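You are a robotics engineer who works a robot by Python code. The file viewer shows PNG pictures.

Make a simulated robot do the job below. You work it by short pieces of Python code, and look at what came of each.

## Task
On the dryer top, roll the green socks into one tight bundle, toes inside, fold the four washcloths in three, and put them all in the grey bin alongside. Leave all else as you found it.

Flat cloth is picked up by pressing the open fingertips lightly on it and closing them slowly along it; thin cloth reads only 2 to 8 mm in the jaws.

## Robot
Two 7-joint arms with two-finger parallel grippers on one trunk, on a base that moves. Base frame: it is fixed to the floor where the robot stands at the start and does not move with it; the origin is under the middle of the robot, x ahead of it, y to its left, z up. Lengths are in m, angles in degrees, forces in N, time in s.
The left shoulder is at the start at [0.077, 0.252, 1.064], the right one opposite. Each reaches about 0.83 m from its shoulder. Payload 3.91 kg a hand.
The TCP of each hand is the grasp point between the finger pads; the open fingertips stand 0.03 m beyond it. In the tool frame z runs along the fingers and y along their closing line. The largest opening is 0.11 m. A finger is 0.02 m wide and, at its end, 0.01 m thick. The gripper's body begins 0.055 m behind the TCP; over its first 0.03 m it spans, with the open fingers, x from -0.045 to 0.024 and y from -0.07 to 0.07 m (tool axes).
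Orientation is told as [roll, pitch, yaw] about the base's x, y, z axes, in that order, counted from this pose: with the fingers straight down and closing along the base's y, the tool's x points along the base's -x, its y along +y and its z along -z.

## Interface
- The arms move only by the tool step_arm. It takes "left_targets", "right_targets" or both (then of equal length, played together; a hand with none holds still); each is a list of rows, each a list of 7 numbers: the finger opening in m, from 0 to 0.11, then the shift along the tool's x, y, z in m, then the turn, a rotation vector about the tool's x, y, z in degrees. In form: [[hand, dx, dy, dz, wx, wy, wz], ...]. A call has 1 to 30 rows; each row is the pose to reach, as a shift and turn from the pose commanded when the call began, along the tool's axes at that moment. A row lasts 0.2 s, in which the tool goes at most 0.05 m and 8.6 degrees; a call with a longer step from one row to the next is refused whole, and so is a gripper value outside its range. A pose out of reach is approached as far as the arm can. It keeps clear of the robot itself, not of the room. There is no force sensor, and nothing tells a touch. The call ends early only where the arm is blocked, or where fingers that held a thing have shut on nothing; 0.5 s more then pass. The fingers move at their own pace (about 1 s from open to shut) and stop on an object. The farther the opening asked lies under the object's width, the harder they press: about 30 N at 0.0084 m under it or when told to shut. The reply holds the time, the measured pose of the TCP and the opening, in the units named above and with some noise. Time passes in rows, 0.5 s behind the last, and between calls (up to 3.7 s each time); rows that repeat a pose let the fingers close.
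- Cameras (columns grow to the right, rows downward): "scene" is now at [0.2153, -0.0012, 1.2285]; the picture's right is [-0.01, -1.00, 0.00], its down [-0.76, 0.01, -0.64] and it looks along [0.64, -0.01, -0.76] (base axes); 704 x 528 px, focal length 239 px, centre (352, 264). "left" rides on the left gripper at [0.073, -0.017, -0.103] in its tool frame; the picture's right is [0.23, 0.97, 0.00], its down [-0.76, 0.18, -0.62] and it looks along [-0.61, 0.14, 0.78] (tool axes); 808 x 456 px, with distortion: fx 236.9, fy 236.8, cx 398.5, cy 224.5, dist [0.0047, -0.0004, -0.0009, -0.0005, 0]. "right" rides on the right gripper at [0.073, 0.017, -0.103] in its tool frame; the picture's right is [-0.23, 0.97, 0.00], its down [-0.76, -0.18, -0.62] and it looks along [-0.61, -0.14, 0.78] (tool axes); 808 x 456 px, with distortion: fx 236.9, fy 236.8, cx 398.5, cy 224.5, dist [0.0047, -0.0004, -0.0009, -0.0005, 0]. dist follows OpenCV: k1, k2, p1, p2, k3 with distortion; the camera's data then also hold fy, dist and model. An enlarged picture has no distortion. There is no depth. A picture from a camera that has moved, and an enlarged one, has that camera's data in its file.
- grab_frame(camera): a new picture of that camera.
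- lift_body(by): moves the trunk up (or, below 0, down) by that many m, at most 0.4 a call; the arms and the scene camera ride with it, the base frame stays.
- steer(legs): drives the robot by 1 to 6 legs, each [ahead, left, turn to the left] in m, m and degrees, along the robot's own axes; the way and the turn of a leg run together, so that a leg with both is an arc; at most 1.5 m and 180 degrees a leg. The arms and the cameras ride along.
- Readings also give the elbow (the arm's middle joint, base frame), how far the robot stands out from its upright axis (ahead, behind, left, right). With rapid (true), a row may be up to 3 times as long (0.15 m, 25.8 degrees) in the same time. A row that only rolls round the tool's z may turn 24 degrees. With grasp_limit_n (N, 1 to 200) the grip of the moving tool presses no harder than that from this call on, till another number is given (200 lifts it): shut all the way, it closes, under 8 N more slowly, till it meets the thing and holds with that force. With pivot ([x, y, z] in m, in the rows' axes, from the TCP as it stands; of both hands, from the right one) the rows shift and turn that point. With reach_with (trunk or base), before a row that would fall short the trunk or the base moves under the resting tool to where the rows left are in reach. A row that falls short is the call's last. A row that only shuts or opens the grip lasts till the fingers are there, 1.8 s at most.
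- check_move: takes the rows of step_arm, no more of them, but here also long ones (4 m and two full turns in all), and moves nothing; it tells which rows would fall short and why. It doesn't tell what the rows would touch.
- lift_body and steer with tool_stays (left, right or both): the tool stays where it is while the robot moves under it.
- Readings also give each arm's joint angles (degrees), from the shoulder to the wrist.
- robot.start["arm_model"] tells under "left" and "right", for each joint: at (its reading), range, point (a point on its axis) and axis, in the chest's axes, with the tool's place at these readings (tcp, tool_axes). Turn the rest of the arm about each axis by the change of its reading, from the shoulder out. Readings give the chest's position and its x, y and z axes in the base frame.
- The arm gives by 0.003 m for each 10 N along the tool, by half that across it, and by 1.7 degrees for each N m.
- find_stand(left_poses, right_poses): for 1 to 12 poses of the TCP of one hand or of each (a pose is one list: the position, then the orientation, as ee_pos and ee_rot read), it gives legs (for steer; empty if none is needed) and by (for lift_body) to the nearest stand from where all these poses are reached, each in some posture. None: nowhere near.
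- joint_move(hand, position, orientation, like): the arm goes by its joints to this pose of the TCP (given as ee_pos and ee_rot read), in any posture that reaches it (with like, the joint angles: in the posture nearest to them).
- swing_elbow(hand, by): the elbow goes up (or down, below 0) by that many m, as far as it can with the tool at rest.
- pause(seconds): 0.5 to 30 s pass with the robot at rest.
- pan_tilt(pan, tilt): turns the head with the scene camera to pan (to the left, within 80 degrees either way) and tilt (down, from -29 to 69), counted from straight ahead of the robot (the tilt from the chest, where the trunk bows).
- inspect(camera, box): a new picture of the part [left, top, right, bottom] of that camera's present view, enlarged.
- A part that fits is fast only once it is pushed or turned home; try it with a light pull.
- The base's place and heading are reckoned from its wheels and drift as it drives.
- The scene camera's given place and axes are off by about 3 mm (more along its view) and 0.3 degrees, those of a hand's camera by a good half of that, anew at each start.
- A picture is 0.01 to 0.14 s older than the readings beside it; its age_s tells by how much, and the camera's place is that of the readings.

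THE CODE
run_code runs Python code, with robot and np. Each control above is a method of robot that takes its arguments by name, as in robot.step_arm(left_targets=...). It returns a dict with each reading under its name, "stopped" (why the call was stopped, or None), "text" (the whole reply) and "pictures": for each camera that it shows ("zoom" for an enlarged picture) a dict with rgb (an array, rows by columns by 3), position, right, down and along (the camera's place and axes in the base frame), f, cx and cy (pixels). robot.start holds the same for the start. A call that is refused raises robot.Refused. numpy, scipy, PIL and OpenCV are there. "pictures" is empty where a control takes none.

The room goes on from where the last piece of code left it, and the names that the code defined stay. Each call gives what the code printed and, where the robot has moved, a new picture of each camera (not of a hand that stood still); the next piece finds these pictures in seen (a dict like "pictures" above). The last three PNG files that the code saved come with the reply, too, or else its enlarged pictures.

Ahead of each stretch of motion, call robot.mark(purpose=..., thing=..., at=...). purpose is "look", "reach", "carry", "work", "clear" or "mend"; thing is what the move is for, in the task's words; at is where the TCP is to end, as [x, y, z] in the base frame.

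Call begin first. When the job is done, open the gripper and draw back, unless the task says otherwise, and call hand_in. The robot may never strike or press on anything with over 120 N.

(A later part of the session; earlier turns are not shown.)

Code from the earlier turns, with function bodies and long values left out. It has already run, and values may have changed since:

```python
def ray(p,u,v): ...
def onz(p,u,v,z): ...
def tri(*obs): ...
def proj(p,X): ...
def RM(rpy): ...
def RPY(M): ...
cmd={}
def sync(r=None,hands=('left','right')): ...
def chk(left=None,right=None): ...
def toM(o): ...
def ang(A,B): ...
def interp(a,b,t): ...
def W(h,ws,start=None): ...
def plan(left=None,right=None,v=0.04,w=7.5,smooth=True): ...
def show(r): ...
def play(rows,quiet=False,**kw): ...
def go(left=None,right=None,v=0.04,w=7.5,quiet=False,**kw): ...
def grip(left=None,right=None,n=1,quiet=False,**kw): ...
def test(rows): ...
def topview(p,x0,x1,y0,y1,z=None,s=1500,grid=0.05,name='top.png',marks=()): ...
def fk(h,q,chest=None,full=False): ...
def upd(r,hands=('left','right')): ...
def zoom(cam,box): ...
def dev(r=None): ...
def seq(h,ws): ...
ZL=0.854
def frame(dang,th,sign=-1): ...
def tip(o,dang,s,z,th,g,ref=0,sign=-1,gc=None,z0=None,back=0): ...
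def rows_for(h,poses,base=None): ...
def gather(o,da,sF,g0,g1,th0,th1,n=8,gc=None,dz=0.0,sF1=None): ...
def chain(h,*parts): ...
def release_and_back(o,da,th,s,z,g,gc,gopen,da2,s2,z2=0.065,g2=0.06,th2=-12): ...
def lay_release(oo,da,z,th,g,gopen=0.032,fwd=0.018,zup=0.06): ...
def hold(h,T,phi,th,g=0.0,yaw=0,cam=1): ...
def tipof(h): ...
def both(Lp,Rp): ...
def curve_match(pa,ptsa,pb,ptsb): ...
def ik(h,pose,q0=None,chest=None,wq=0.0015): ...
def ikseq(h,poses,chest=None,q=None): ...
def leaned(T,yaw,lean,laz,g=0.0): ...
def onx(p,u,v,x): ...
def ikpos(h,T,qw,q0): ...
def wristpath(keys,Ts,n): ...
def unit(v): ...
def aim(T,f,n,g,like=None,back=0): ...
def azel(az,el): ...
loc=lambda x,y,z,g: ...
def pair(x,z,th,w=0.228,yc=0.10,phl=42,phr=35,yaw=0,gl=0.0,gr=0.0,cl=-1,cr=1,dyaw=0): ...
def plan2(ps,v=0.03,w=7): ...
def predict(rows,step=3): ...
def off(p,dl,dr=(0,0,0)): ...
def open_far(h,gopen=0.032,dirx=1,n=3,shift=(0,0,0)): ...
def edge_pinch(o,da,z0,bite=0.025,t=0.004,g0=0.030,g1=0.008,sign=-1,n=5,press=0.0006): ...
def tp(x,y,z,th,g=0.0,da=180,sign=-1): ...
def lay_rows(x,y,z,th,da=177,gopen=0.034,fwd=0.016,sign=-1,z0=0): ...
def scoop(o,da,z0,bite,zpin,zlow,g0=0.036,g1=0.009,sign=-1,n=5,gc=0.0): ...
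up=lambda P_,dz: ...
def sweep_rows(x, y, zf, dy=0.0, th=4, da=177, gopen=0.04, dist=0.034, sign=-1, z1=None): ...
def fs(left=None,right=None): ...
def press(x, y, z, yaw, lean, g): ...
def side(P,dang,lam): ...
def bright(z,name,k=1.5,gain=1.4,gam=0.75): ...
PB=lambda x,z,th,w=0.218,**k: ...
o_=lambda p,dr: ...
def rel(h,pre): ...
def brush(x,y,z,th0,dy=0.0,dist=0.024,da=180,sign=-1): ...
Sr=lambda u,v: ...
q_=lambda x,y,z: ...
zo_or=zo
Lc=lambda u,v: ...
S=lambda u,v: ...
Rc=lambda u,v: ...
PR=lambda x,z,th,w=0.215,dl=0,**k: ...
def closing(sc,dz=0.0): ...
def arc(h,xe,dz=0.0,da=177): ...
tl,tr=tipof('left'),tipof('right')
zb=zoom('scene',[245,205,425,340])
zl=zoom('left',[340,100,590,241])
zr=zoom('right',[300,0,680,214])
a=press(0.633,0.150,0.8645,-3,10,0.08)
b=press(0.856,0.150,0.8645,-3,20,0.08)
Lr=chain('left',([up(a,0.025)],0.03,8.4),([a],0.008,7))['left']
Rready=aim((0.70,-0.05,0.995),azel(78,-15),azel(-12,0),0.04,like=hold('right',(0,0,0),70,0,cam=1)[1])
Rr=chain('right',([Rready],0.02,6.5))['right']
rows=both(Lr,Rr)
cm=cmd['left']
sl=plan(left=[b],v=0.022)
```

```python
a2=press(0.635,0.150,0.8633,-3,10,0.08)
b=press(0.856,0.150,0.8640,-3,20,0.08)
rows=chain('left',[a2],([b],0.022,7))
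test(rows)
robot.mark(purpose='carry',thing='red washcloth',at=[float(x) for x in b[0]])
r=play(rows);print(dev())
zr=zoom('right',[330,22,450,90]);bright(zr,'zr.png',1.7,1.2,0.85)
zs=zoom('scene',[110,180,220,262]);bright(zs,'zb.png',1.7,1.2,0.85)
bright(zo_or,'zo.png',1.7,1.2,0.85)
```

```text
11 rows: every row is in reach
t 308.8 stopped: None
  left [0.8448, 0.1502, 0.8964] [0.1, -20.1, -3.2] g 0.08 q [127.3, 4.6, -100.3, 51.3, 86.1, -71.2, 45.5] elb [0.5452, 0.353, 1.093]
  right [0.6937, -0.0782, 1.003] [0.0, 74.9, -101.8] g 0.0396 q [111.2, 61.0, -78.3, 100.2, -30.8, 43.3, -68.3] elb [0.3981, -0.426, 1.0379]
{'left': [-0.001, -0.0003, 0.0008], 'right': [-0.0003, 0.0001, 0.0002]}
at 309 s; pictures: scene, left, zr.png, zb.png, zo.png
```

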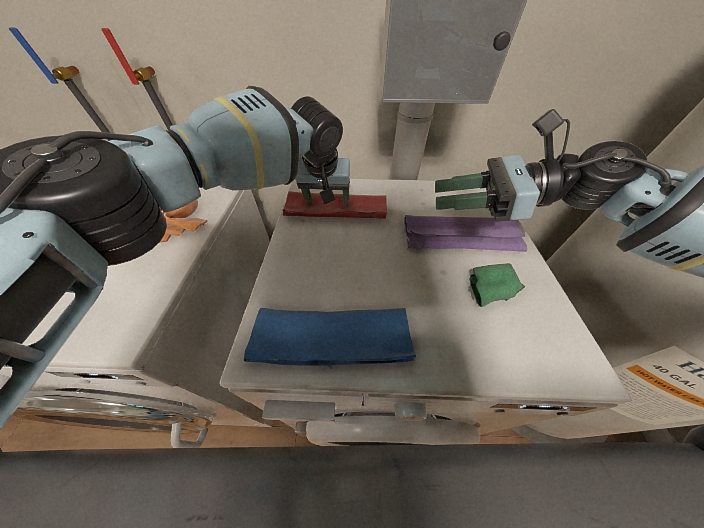

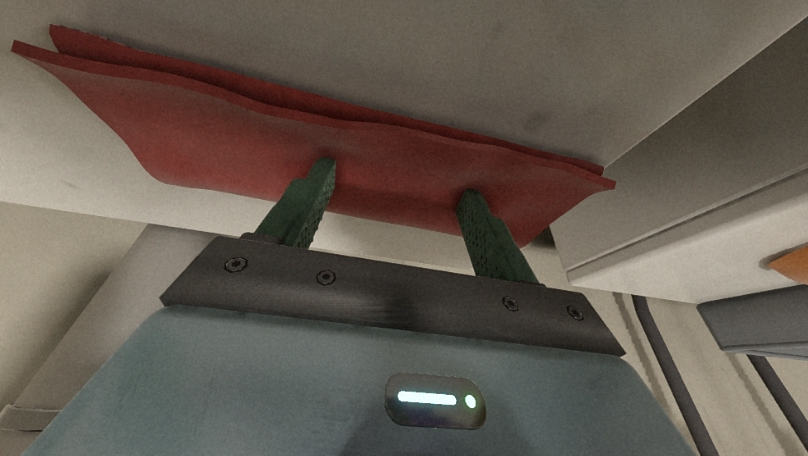

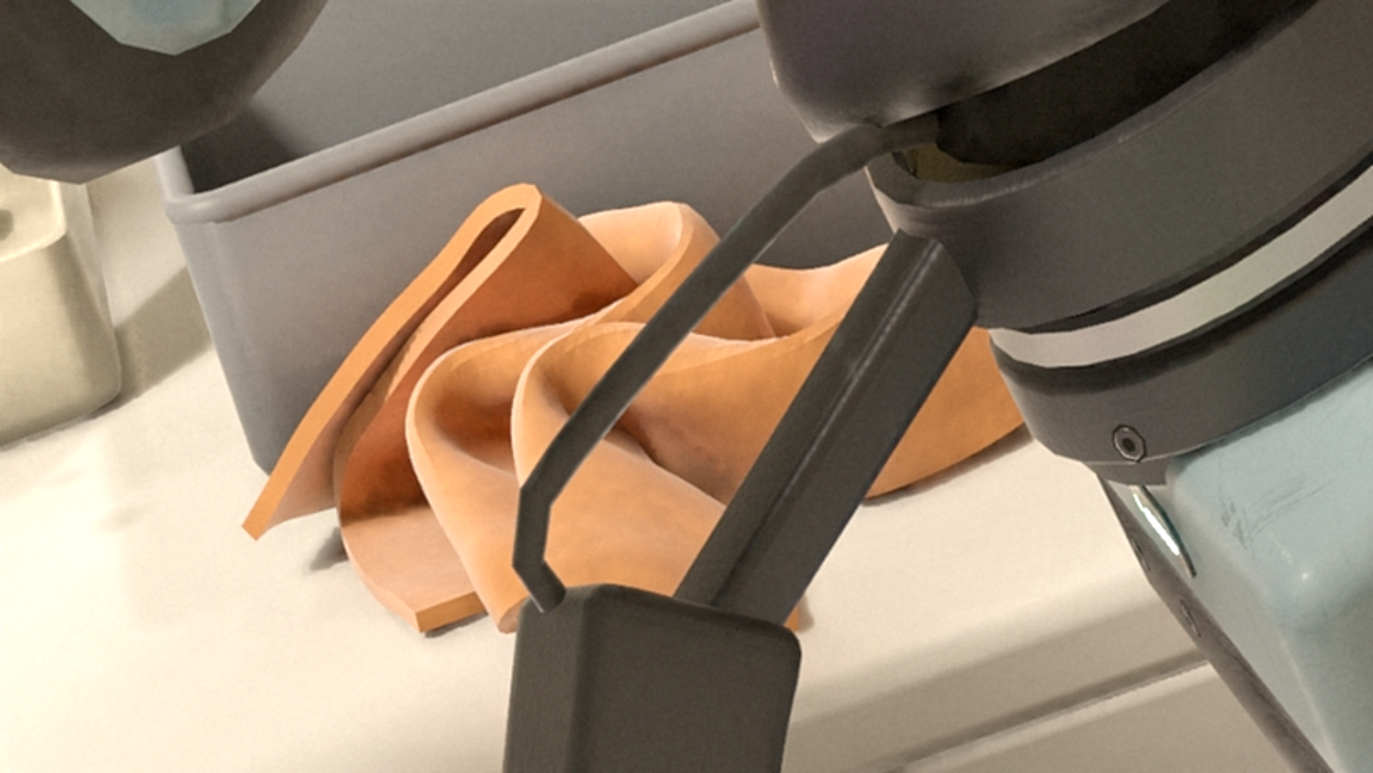

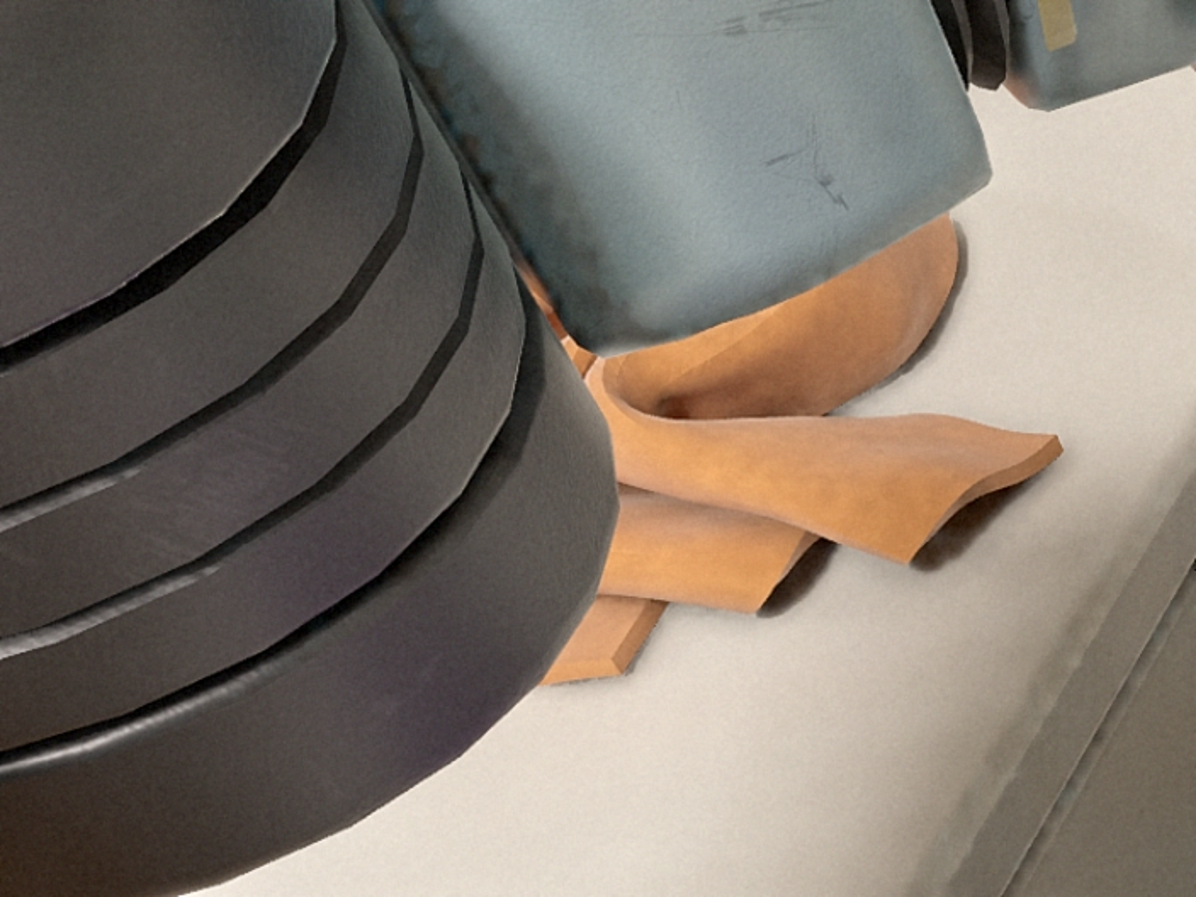

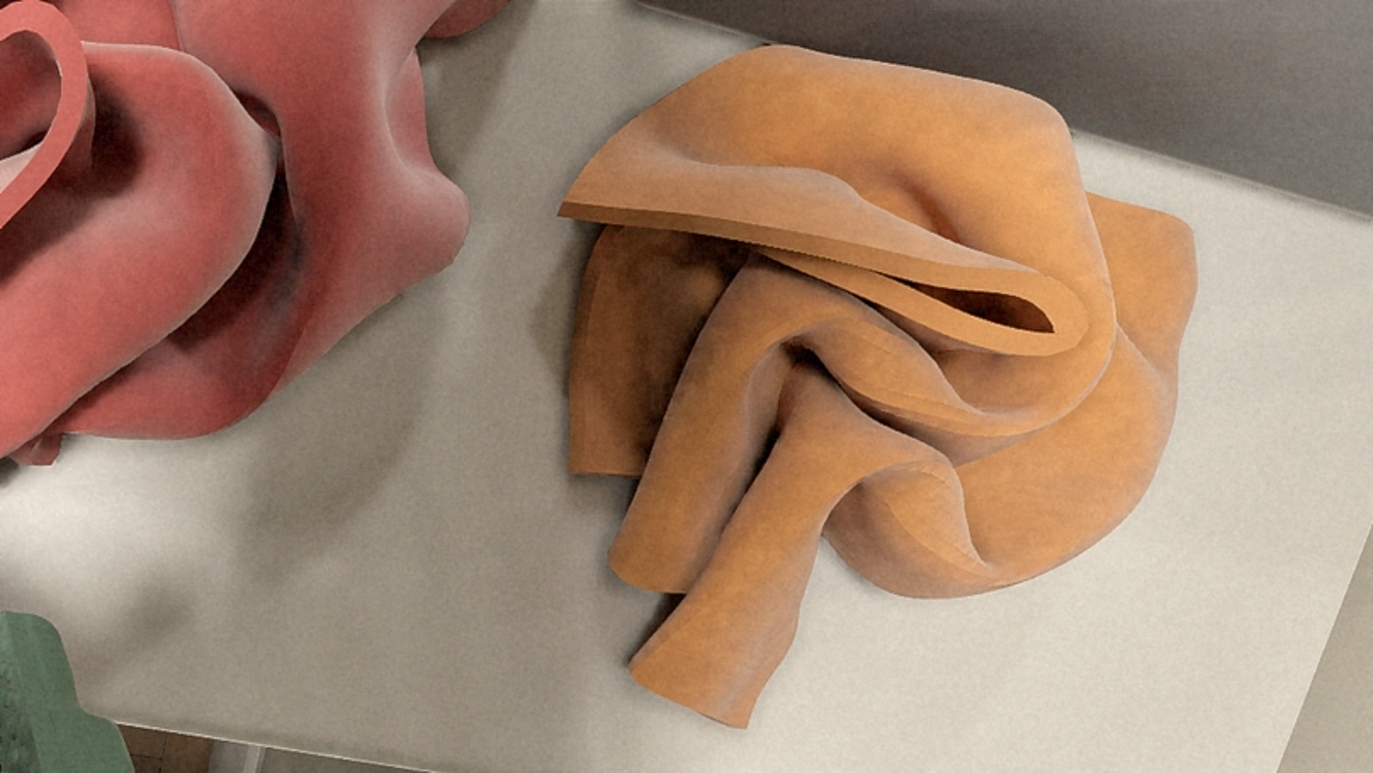

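```python
Lo=lambda u,v:(zo_or,u/1.7,v/1.7);Ss=lambda u,v:(zs,u/1.7,v/1.7);Rr_=lambda u,v:(zr,u/1.7,v/1.7)
print('O3',tri(Lo(746,724),Ss(1058,437)))
print('fold',tri(Lo(629,665),Ss(908,563)))
print('O2',tri(Lo(570,470),Ss(615,665),Rr_(417,615)))
print('O1',tri(Lo(559,214),Rr_(250,532)))
print('e2');e=curve_match(zo_or,[(u/1.7,v/1.7) for u,v in [(746,724),(765,690),(793,640),(803,590),(822,530)]],zs,[(u/1.7,v/1.7) for u,v in [(1058,437),(1000,430),(940,415),(860,417),(760,418),(670,420),(615,395)]])
for uv in [(746,724),(700,705),(665,690),(793,640),(803,590)]: print(uv,onz(*Lo(*uv),0.864))
```

```text
O3 (array([0.8054, 0.4438, 0.86  ]), [0.0007384544573574914, 0.0007384544573575497])
fold (array([0.7599, 0.4562, 0.8635]), [0.0011751154801626202, 0.0011751154801625315])
O2 (array([0.7338, 0.5064, 0.8588]), [0.001421910332291355, 0.0021458631781753577, 0.000790841206844821])
O1 (array([0.706 , 0.5625, 0.8663]), [0.0004981287724792826, 0.0004981287724792654])
e2
(438.8235294117647, 425.88235294117646) [0.8054 0.4438 0.86  ] 0.0007
(450.0, 405.88235294117646) [0.8121 0.4542 0.8565] 0.0
(466.47058823529414, 376.47058823529414) [0.8138 0.4691 0.859 ] 0.0
(472.3529411764706, 347.05882352941177) [0.8362 0.4867 0.8412] 0.0
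(483.5294117647059, 311.7647058823529) [0.8462 0.5068 0.8345] 0.0
(746, 724) [0.7991 0.4437 0.864 ]
(700, 705) [0.7828 0.4475 0.864 ]
(665, 690) [0.7707 0.4506 0.864 ]
(793, 640) [0.8072 0.4684 0.864 ]
(803, 590) [0.8063 0.4822 0.864 ]
at 309 s; pictures: none, as the robot has not moved
```

```python
o=np.array([0.792,0.447]);da=75
P0=side(tip(o,da,0.028,0.038,-6,0.042,1,sign=-1,z0=ZL),da,5)
mid=leaned((0.825,0.30,0.93),-100,13,185,0.06)
rows=chain('left',([up(cmd['left'],0.03)],0.018,7),([mid,P0],0.03,17))
test(rows);predict(rows,2)
robot.mark(purpose='reach',thing='orange washcloth',at=[float(x) for x in P0[0]])
r=play(rows,rapid=True)
zl2=zoom('left',[270,80,520,221]);bright(zl2,'zl.png',1.5,1.3,0.85)
```

```text
14 rows: every row is in reach
left (q4,q5,q6,q7,elbow z) [(50, 88, -74, 44, np.float64(1.11)), (58, 90, -76, 10, np.float64(1.11)), (62, 91, -79, -24, np.float64(1.12)), (65, 92, -83, -59, np.float64(1.13)), (67, 93, -84, -95, np.float64(1.12)), (67, 93, -85, -132, np.float64(1.11)), (67, 91, -86, -168, np.float64(1.11)), (67, 91, -86, -168, np.float64(1.11))]
t 312.0 stopped: None
  left [0.7913, 0.4516, 0.9191] [-6.2, 4.9, 164.8] g 0.042 q [131.9, 40.1, -100.9, 67.5, 91.7, -85.2, -168.0] elb [0.4821, 0.5469, 1.1091]
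  right [0.6943, -0.0783, 1.0025] [-0.2, 74.9, -102.0] g 0.0396 q [111.0, 61.0, -78.3, 100.1, -30.7, 43.3, -68.5] elb [0.3981, -0.426, 1.0379]
at 312 s; pictures: scene, left, zl.png
```

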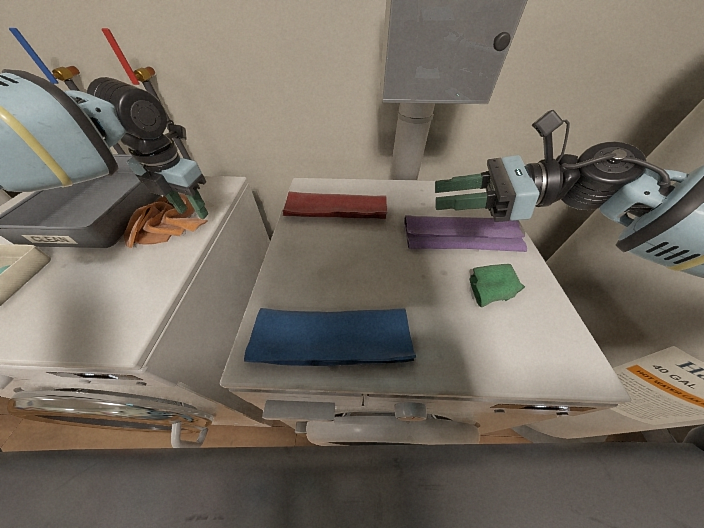

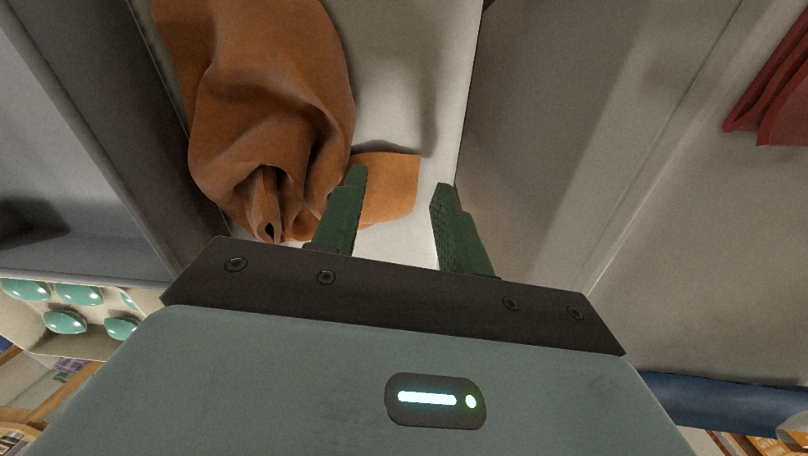

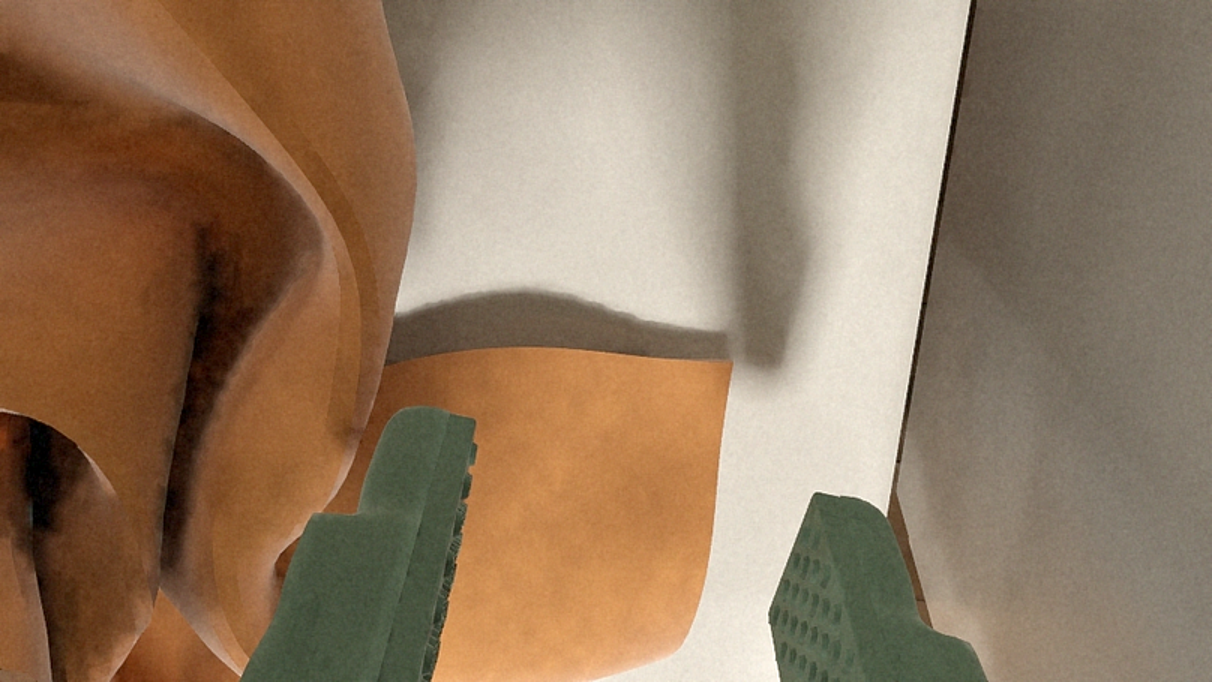

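```python
Lc=lambda u,v:(zl2,u/1.5,v/1.5)
print(tri(Lc(732,362),Ss(1058,437)),tri(Lc(732,362),Lo(746,724)))
c=onz(*Lc(732,362),0.862);print(c,onz(*Lc(715,550),0.866),onz(*Lc(530,348),0.866),onz(*Lc(390,362),0.866))
da=78;o=c[:2]+0.011*azel(da+90,0)[:2]
sc=[side(P,da,4) for P in scoop(o,da,0.8545,0.030,0.0022,0.0003,g0=0.042,g1=0.009,sign=-1,n=6)]
rows=chain('left',([up(sc[0],0.012)],0.012,6),([sc[0]],0.005,6))
test({'left':rows['left']+sc})
r=play(rows);print(dev())
zl2=zoom('left',[290,110,510,235]);bright(zl2,'zl.png',1.5,1.3,0.85)
```

```text
(array([0.8056, 0.4415, 0.8613]), [0.0017468900501621798, 0.0017468900501622718]) (array([0.8058, 0.4419, 0.8587]), [0.0019027474412086484, 0.0019027474412086035])
[0.8068 0.44   0.862 ] [0.7791 0.4419 0.866 ] [0.81   0.4685 0.866 ] [0.8081 0.4889 0.866 ]
13 rows: every row is in reach
t 313.2 stopped: None
  left [0.7954, 0.4508, 0.8915] [-2.6, 4.3, 168.0] g 0.0422 q [128.0, 39.0, -99.4, 63.4, 93.4, -83.5, -167.9] elb [0.488, 0.5419, 1.092]
  right [0.6934, -0.0787, 1.0028] [0.0, 75.0, -101.8] g 0.0396 q [111.0, 61.0, -78.3, 100.1, -30.7, 43.3, -68.5] elb [0.3981, -0.426, 1.0379]
{'left': [-0.0002, 0.0004, 0.005], 'right': [-0.0006, -0.0004, 0.0]}
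at 313 s; pictures: scene, left, zl.png
```

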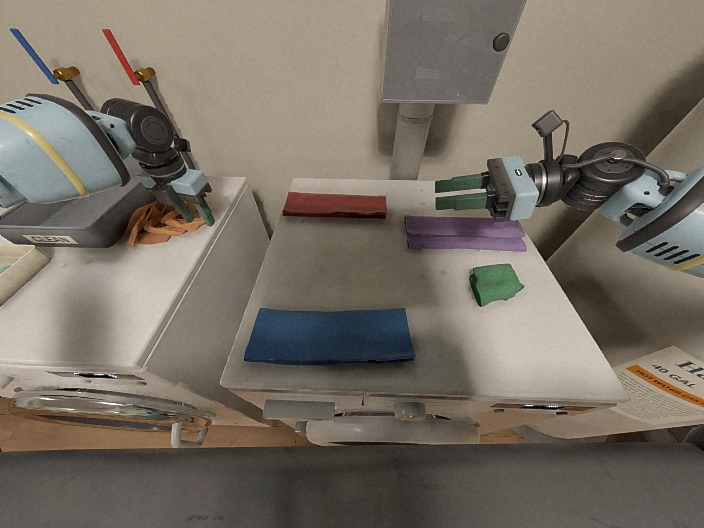

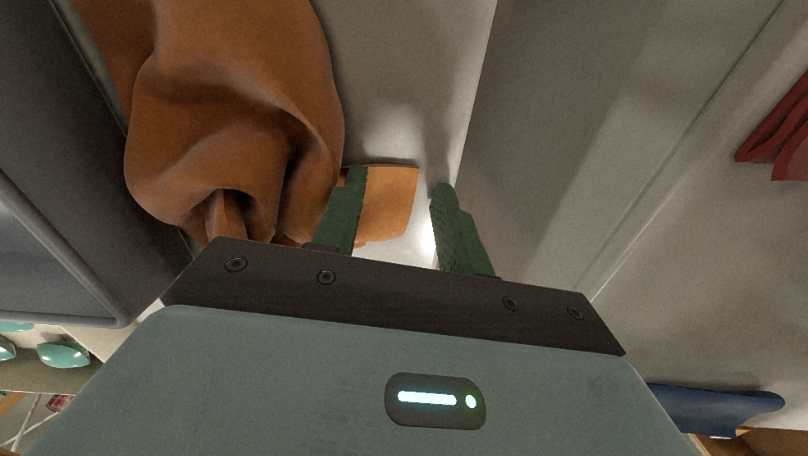

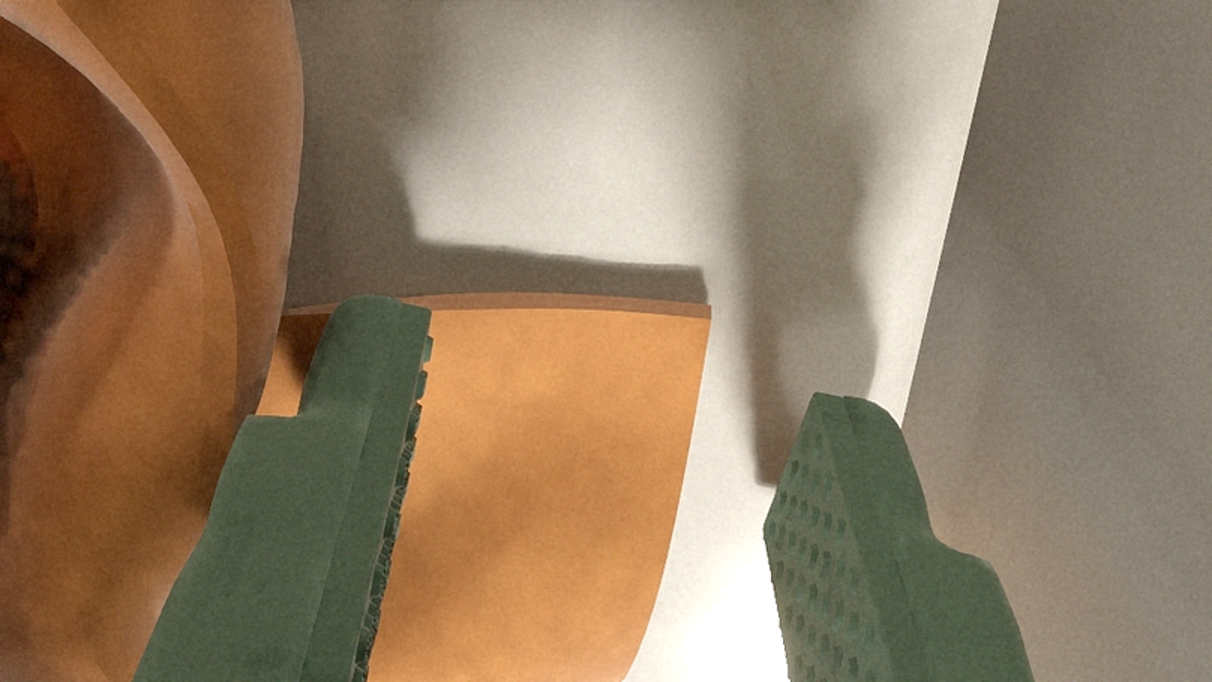

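```python
sc=[side(P,da,4) for P in scoop(o-0.001*azel(da-90,0)[:2],da,0.8545,0.030,0.0050,0.0012,g0=0.042,g1=0.009,sign=-1,n=6)]
r=play({'left':closing(sc)},grasp_limit_n=20);print(dev())
zl2=zoom('left',[330,130,470,209]);bright(zl2,'zl.png',1.5,1.3,0.85)
zs2=zoom('scene',[150,190,230,250]);bright(zs2,'zb.png',1.5,1.3,0.85)
zr2=zoom('right',[350,40,450,96]);bright(zr2,'zr.png',1.5,1.3,0.85)
```

```text
t 315.1 stopped: None
  left [0.7974, 0.4621, 0.8908] [-12.3, 4.4, 167.9] g 0.005 q [129.4, 38.4, -102.6, 66.7, 85.5, -84.2, -163.3] elb [0.4892, 0.539, 1.0971]
  right [0.6938, -0.0783, 1.0027] [-0.1, 74.9, -101.9] g 0.0396 q [111.0, 61.0, -78.3, 100.1, -30.7, 43.3, -68.5] elb [0.3981, -0.426, 1.0379]
{'left': [0.0003, 0.0003, 0.0023], 'right': [-0.0002, 0.0, -0.0001]}
at 315 s; pictures: scene, left, zl.png, zb.png, zr.png
```

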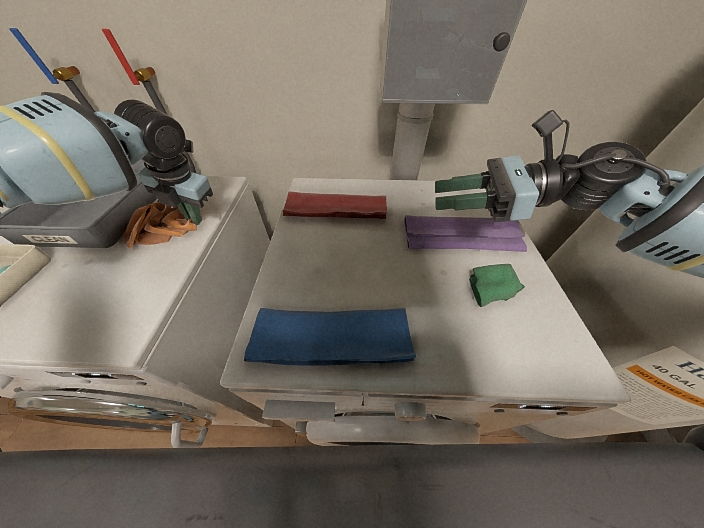

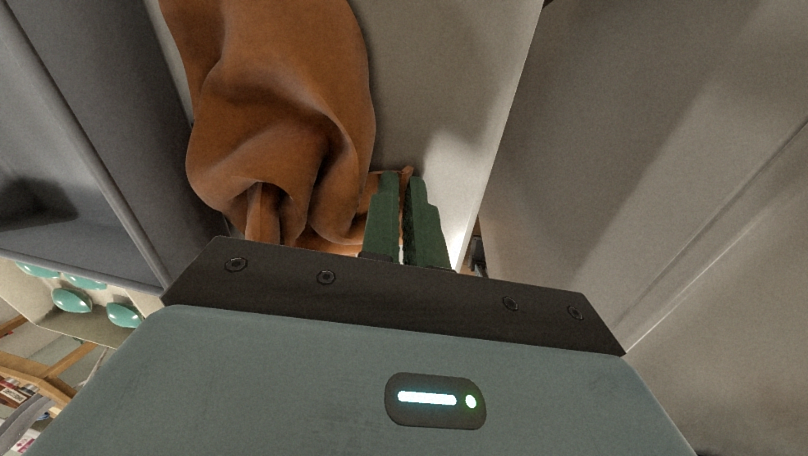

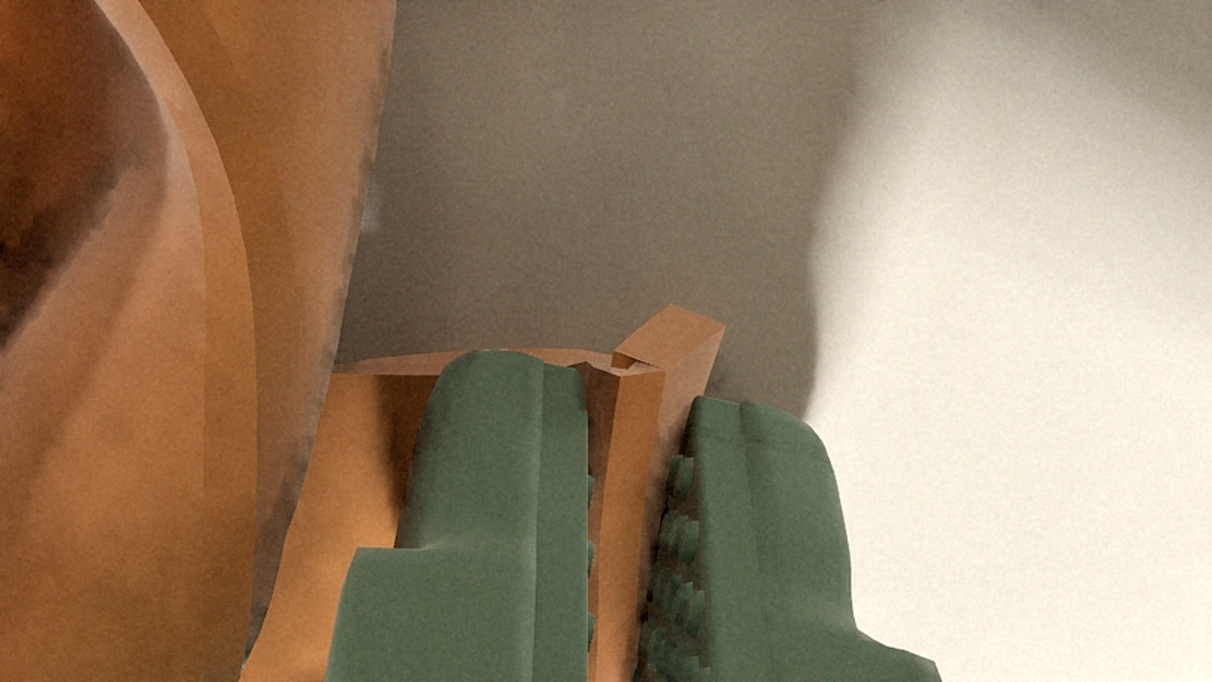

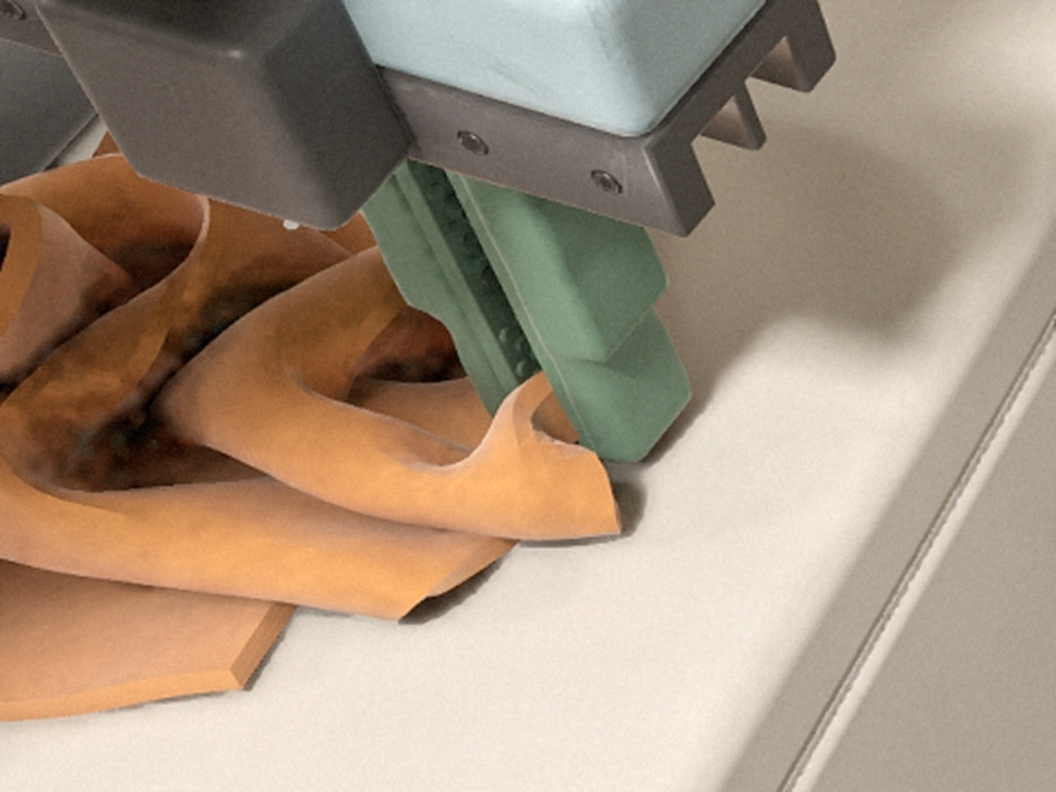

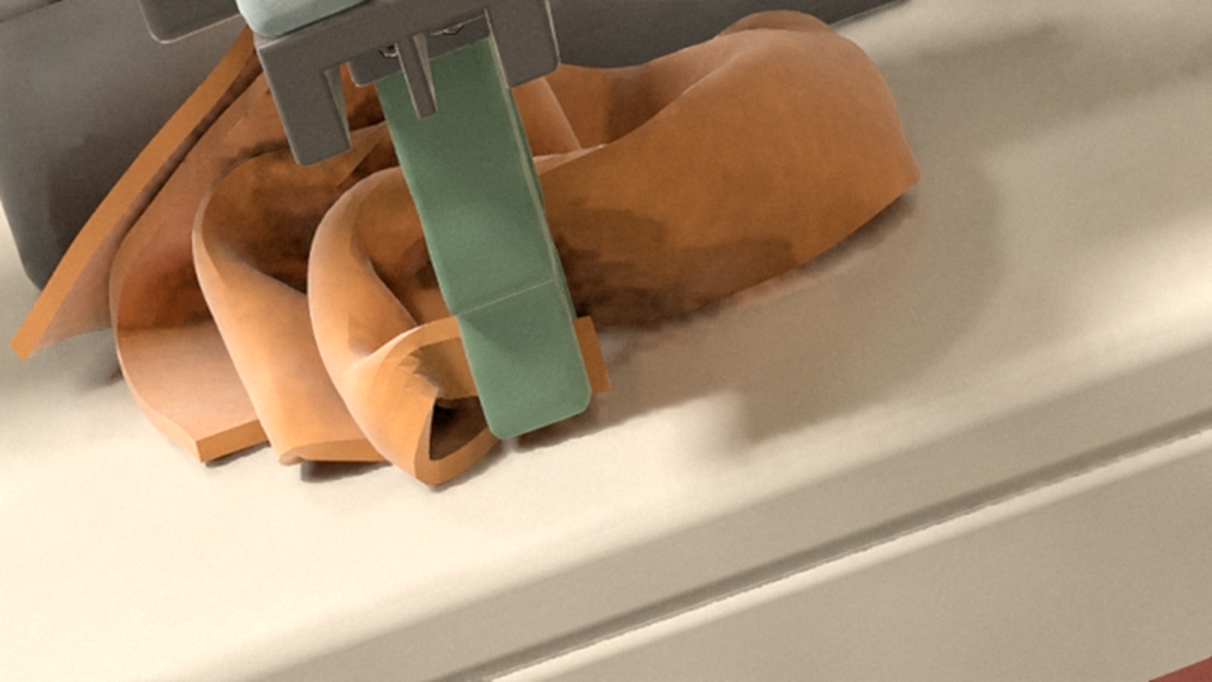

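```python
L1=leaned((0.785,0.46,0.96),-175,9,215,0.0)
L1b=leaned((0.755,0.40,1.135),-135,13,185,0.0)
L2=hold('left',(0.70,0.19,1.195),0,14,0.0,0,-1)
rows=chain('left',([L1,L1b],0.028,7),([L2],0.021,6))
test(rows);predict(rows,3)
robot.mark(purpose='carry',thing='orange washcloth',at=[float(x) for x in L2[0]])
r=play(rows)
```

```text
22 rows: every row is in reach
left (q4,q5,q6,q7,elbow z) [(68, 91, -91, -152, np.float64(1.13)), (69, 95, -96, -135, np.float64(1.16)), (68, 98, -101, -116, np.float64(1.19)), (67, 100, -104, -98, np.float64(1.22)), (68, 103, -104, -78, np.float64(1.24)), (68, 106, -105, -60, np.float64(1.25)), (65, 109, -105, -44, np.float64(1.27)), (63, 110, -105, -38, np.float64(1.27))]
t 320.0 stopped: None
  left [0.6924, 0.1896, 1.223] [14.0, -0.1, -89.9] g 0.0048 q [161.5, 13.6, -92.6, 63.4, 111.0, -103.9, -38.1] elb [0.468, 0.404, 1.276]
  right [0.6942, -0.0782, 1.0025] [-0.2, 74.9, -102.0] g 0.0396 q [111.1, 61.0, -78.2, 100.1, -30.7, 43.3, -68.3] elb [0.3981, -0.426, 1.0379]
at 320 s; pictures: scene, left
```

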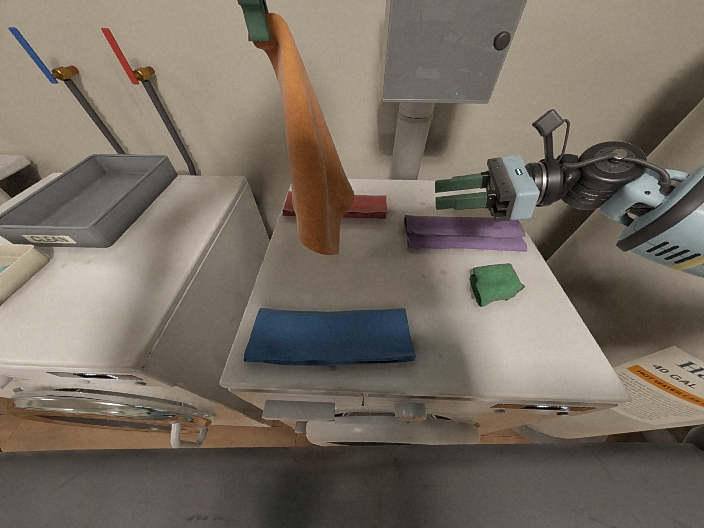

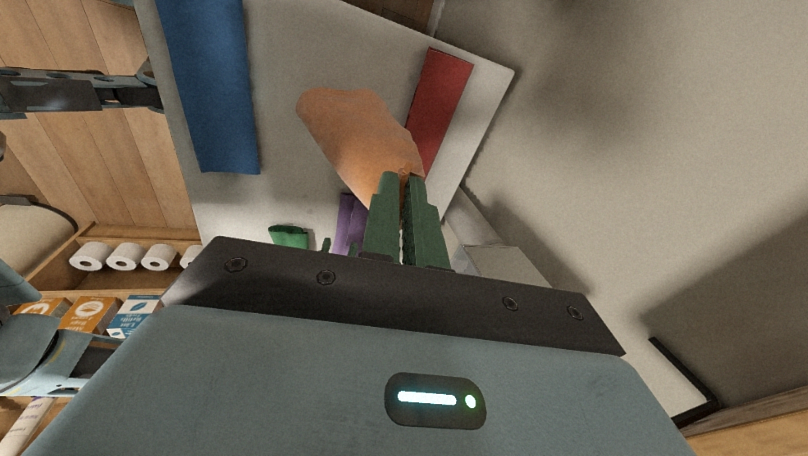

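```python
zb=zoom('scene',[235,125,405,252]);bright(zb,'zb.png',1.5,1.2,0.85)
zr=zoom('right',[240,0,500,147]);bright(zr,'zr.png',1.5,1.2,0.85)
z3=zoom('scene',[150,0,490,255]);bright(z3,'z3.png',1.5,1.2,0.85)
```

```text
at 323 s; pictures: zb.png, zr.png, z3.png
```

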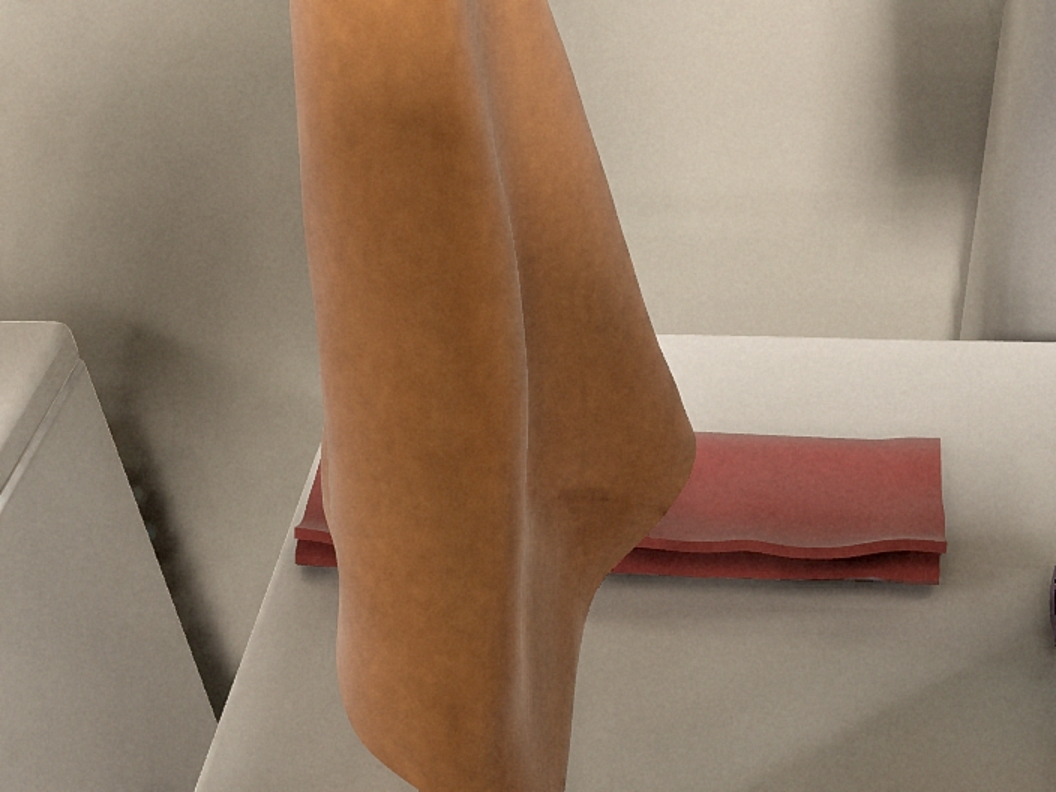

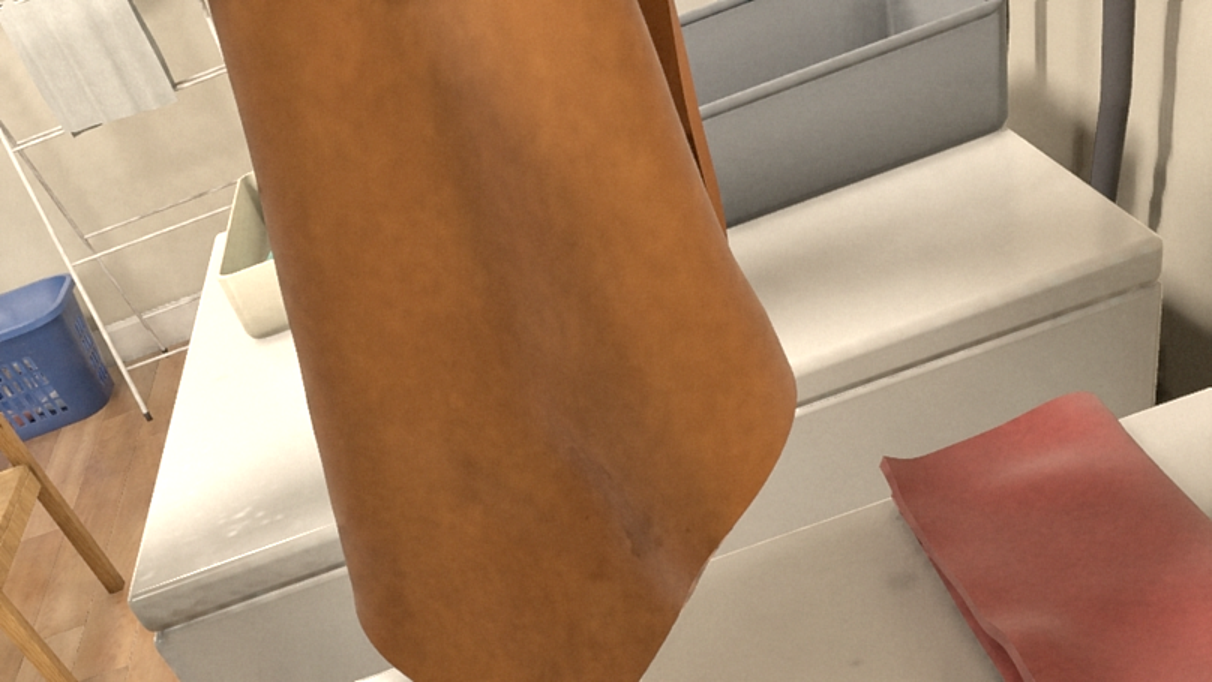

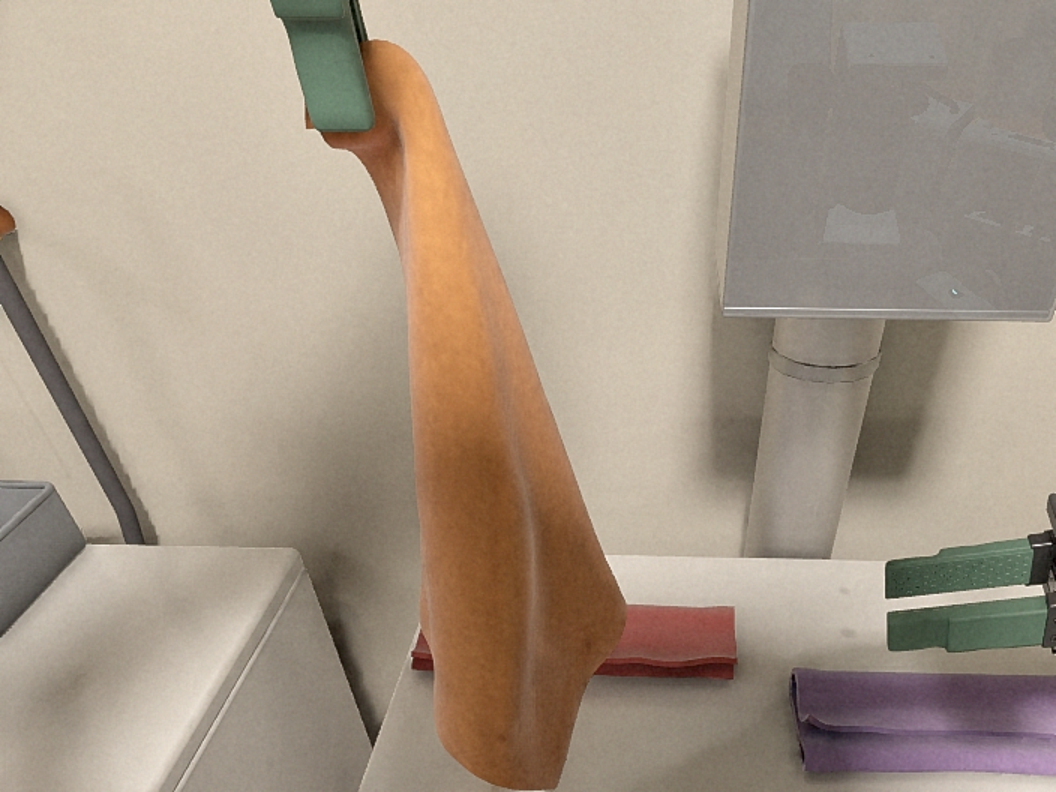

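```python
zl=zoom('left',[270,70,520,211]);bright(zl,'zl.png',1.7,1.2,0.85)
zr=zoom('right',[270,0,520,141]);bright(zr,'zr.png',1.5,1.2,0.85)
pr=robot.grab_frame(camera='right')['pictures']['right'];bright(pr,'pr.png',1.5,1.2,0.85)
```

```text
at 326 s; pictures: zl.png, zr.png, pr.png
```

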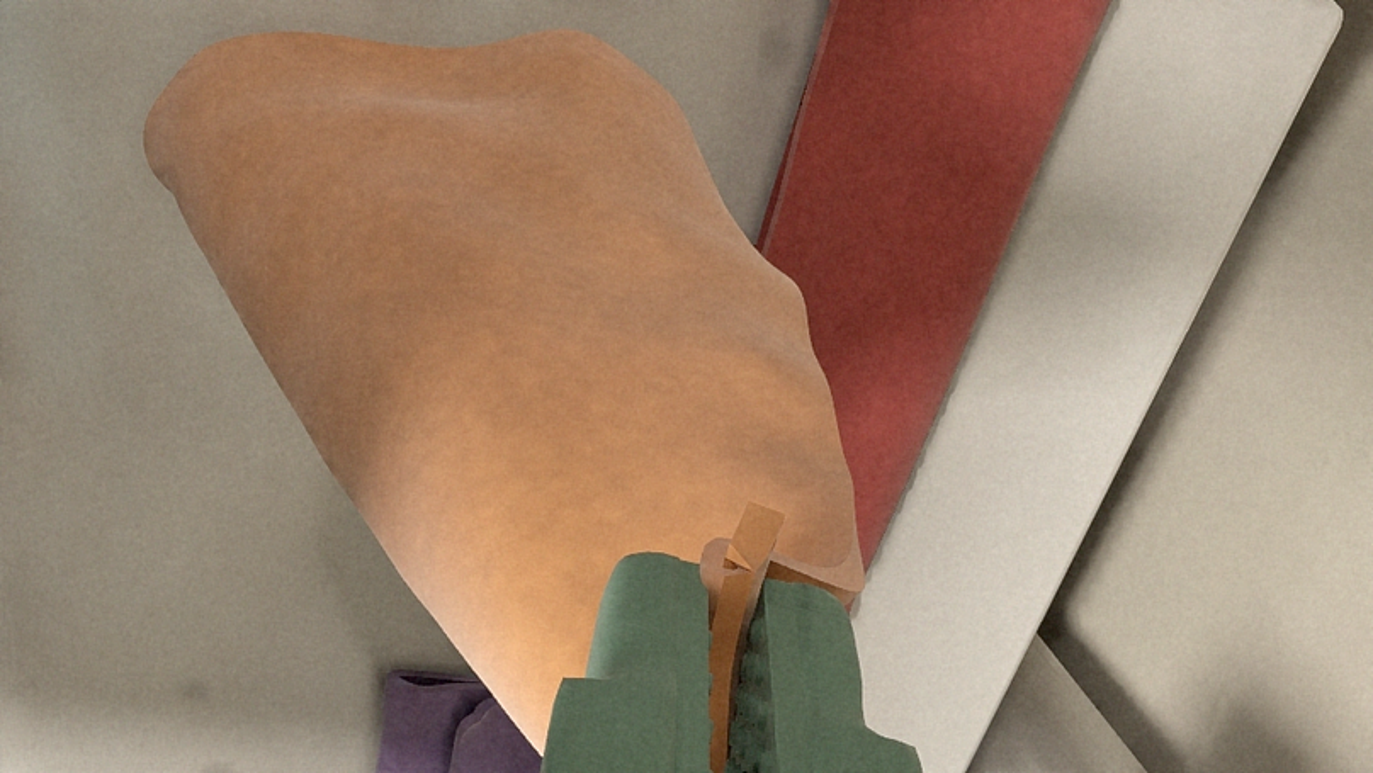

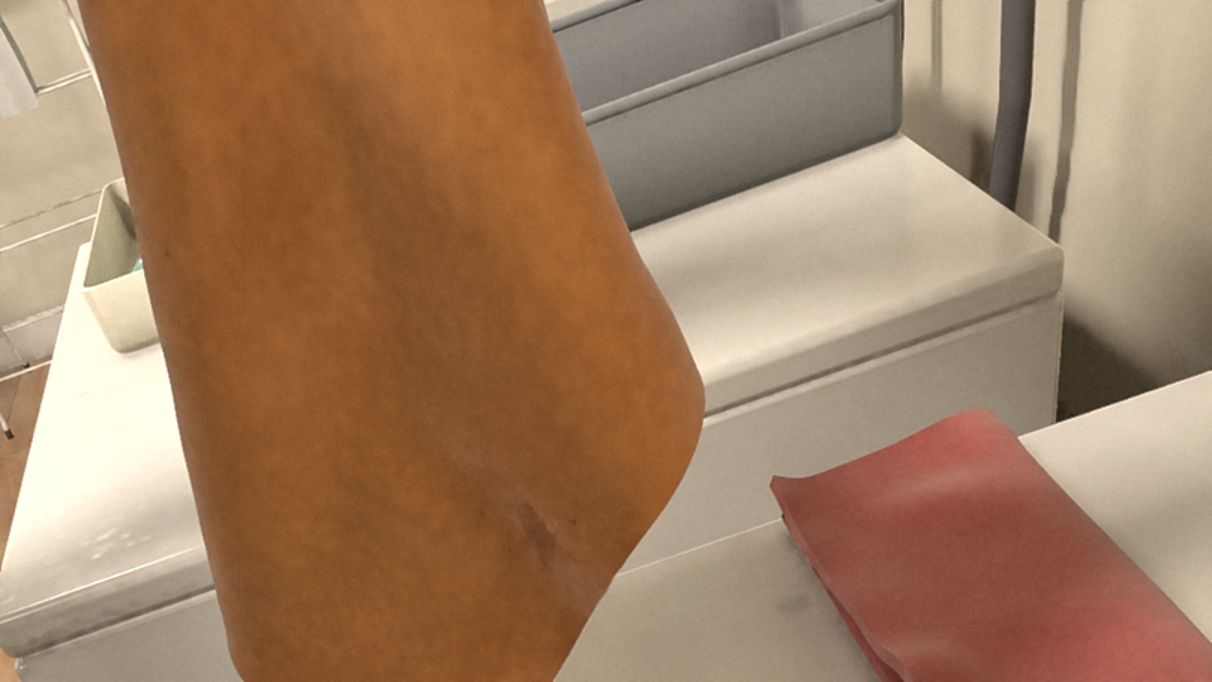

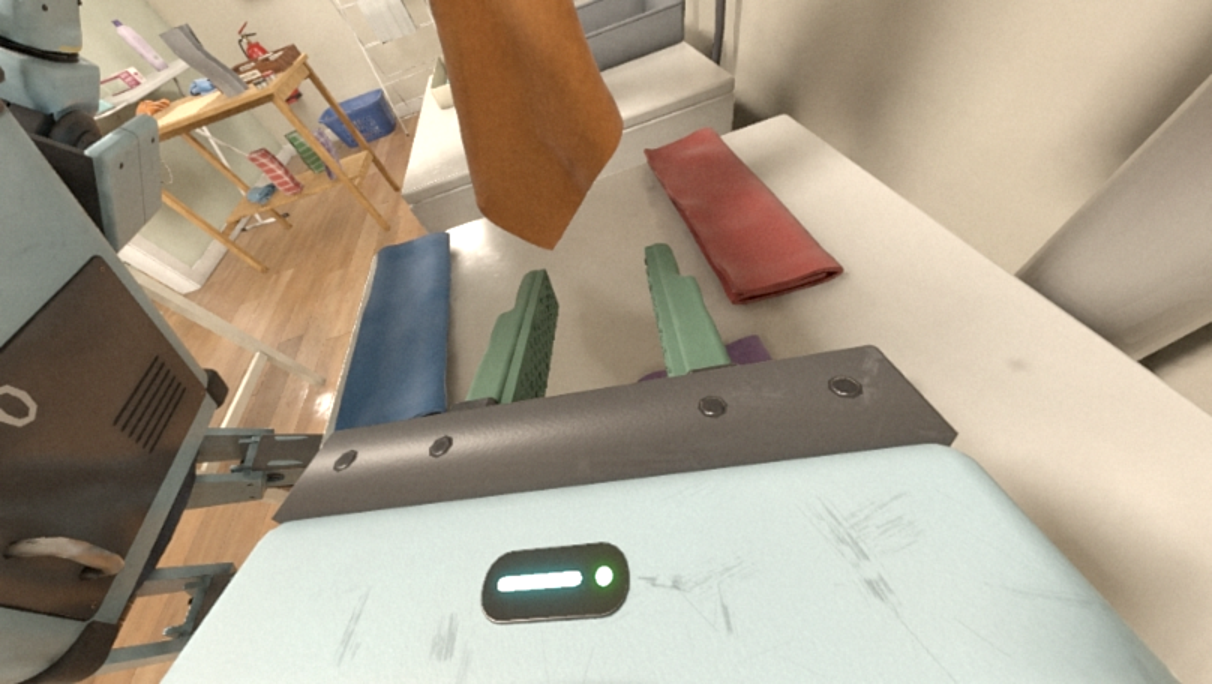

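```python
L3=leaned((0.685,0.20,1.205),-195,20,180,0.0)
rows=chain('left',([L3],0.02,7))
test(rows);predict(rows,3)
robot.mark(purpose='work',thing='orange washcloth',at=[float(x) for x in L3[0]])
r=play(rows)
```

```text
16 rows: every row is in reach
left (q4,q5,q6,q7,elbow z) [(65, 109, -105, -57, np.float64(1.28)), (66, 107, -105, -76, np.float64(1.27)), (69, 106, -106, -94, np.float64(1.27)), (71, 104, -105, -113, np.float64(1.27)), (73, 103, -105, -131, np.float64(1.27)), (73, 103, -105, -138, np.float64(1.27))]
t 329.7 stopped: None
  left [0.6746, 0.2007, 1.2316] [-5.3, 19.1, 164.2] g 0.0044 q [158.8, 18.7, -83.4, 73.9, 102.6, -105.8, -137.1] elb [0.47, 0.4341, 1.2639]
  right [0.6943, -0.0781, 1.0024] [-0.2, 74.9, -102.0] g 0.0396 q [111.1, 61.0, -78.3, 100.1, -30.7, 43.3, -68.4] elb [0.3981, -0.426, 1.0379]
at 330 s; pictures: scene, left
```

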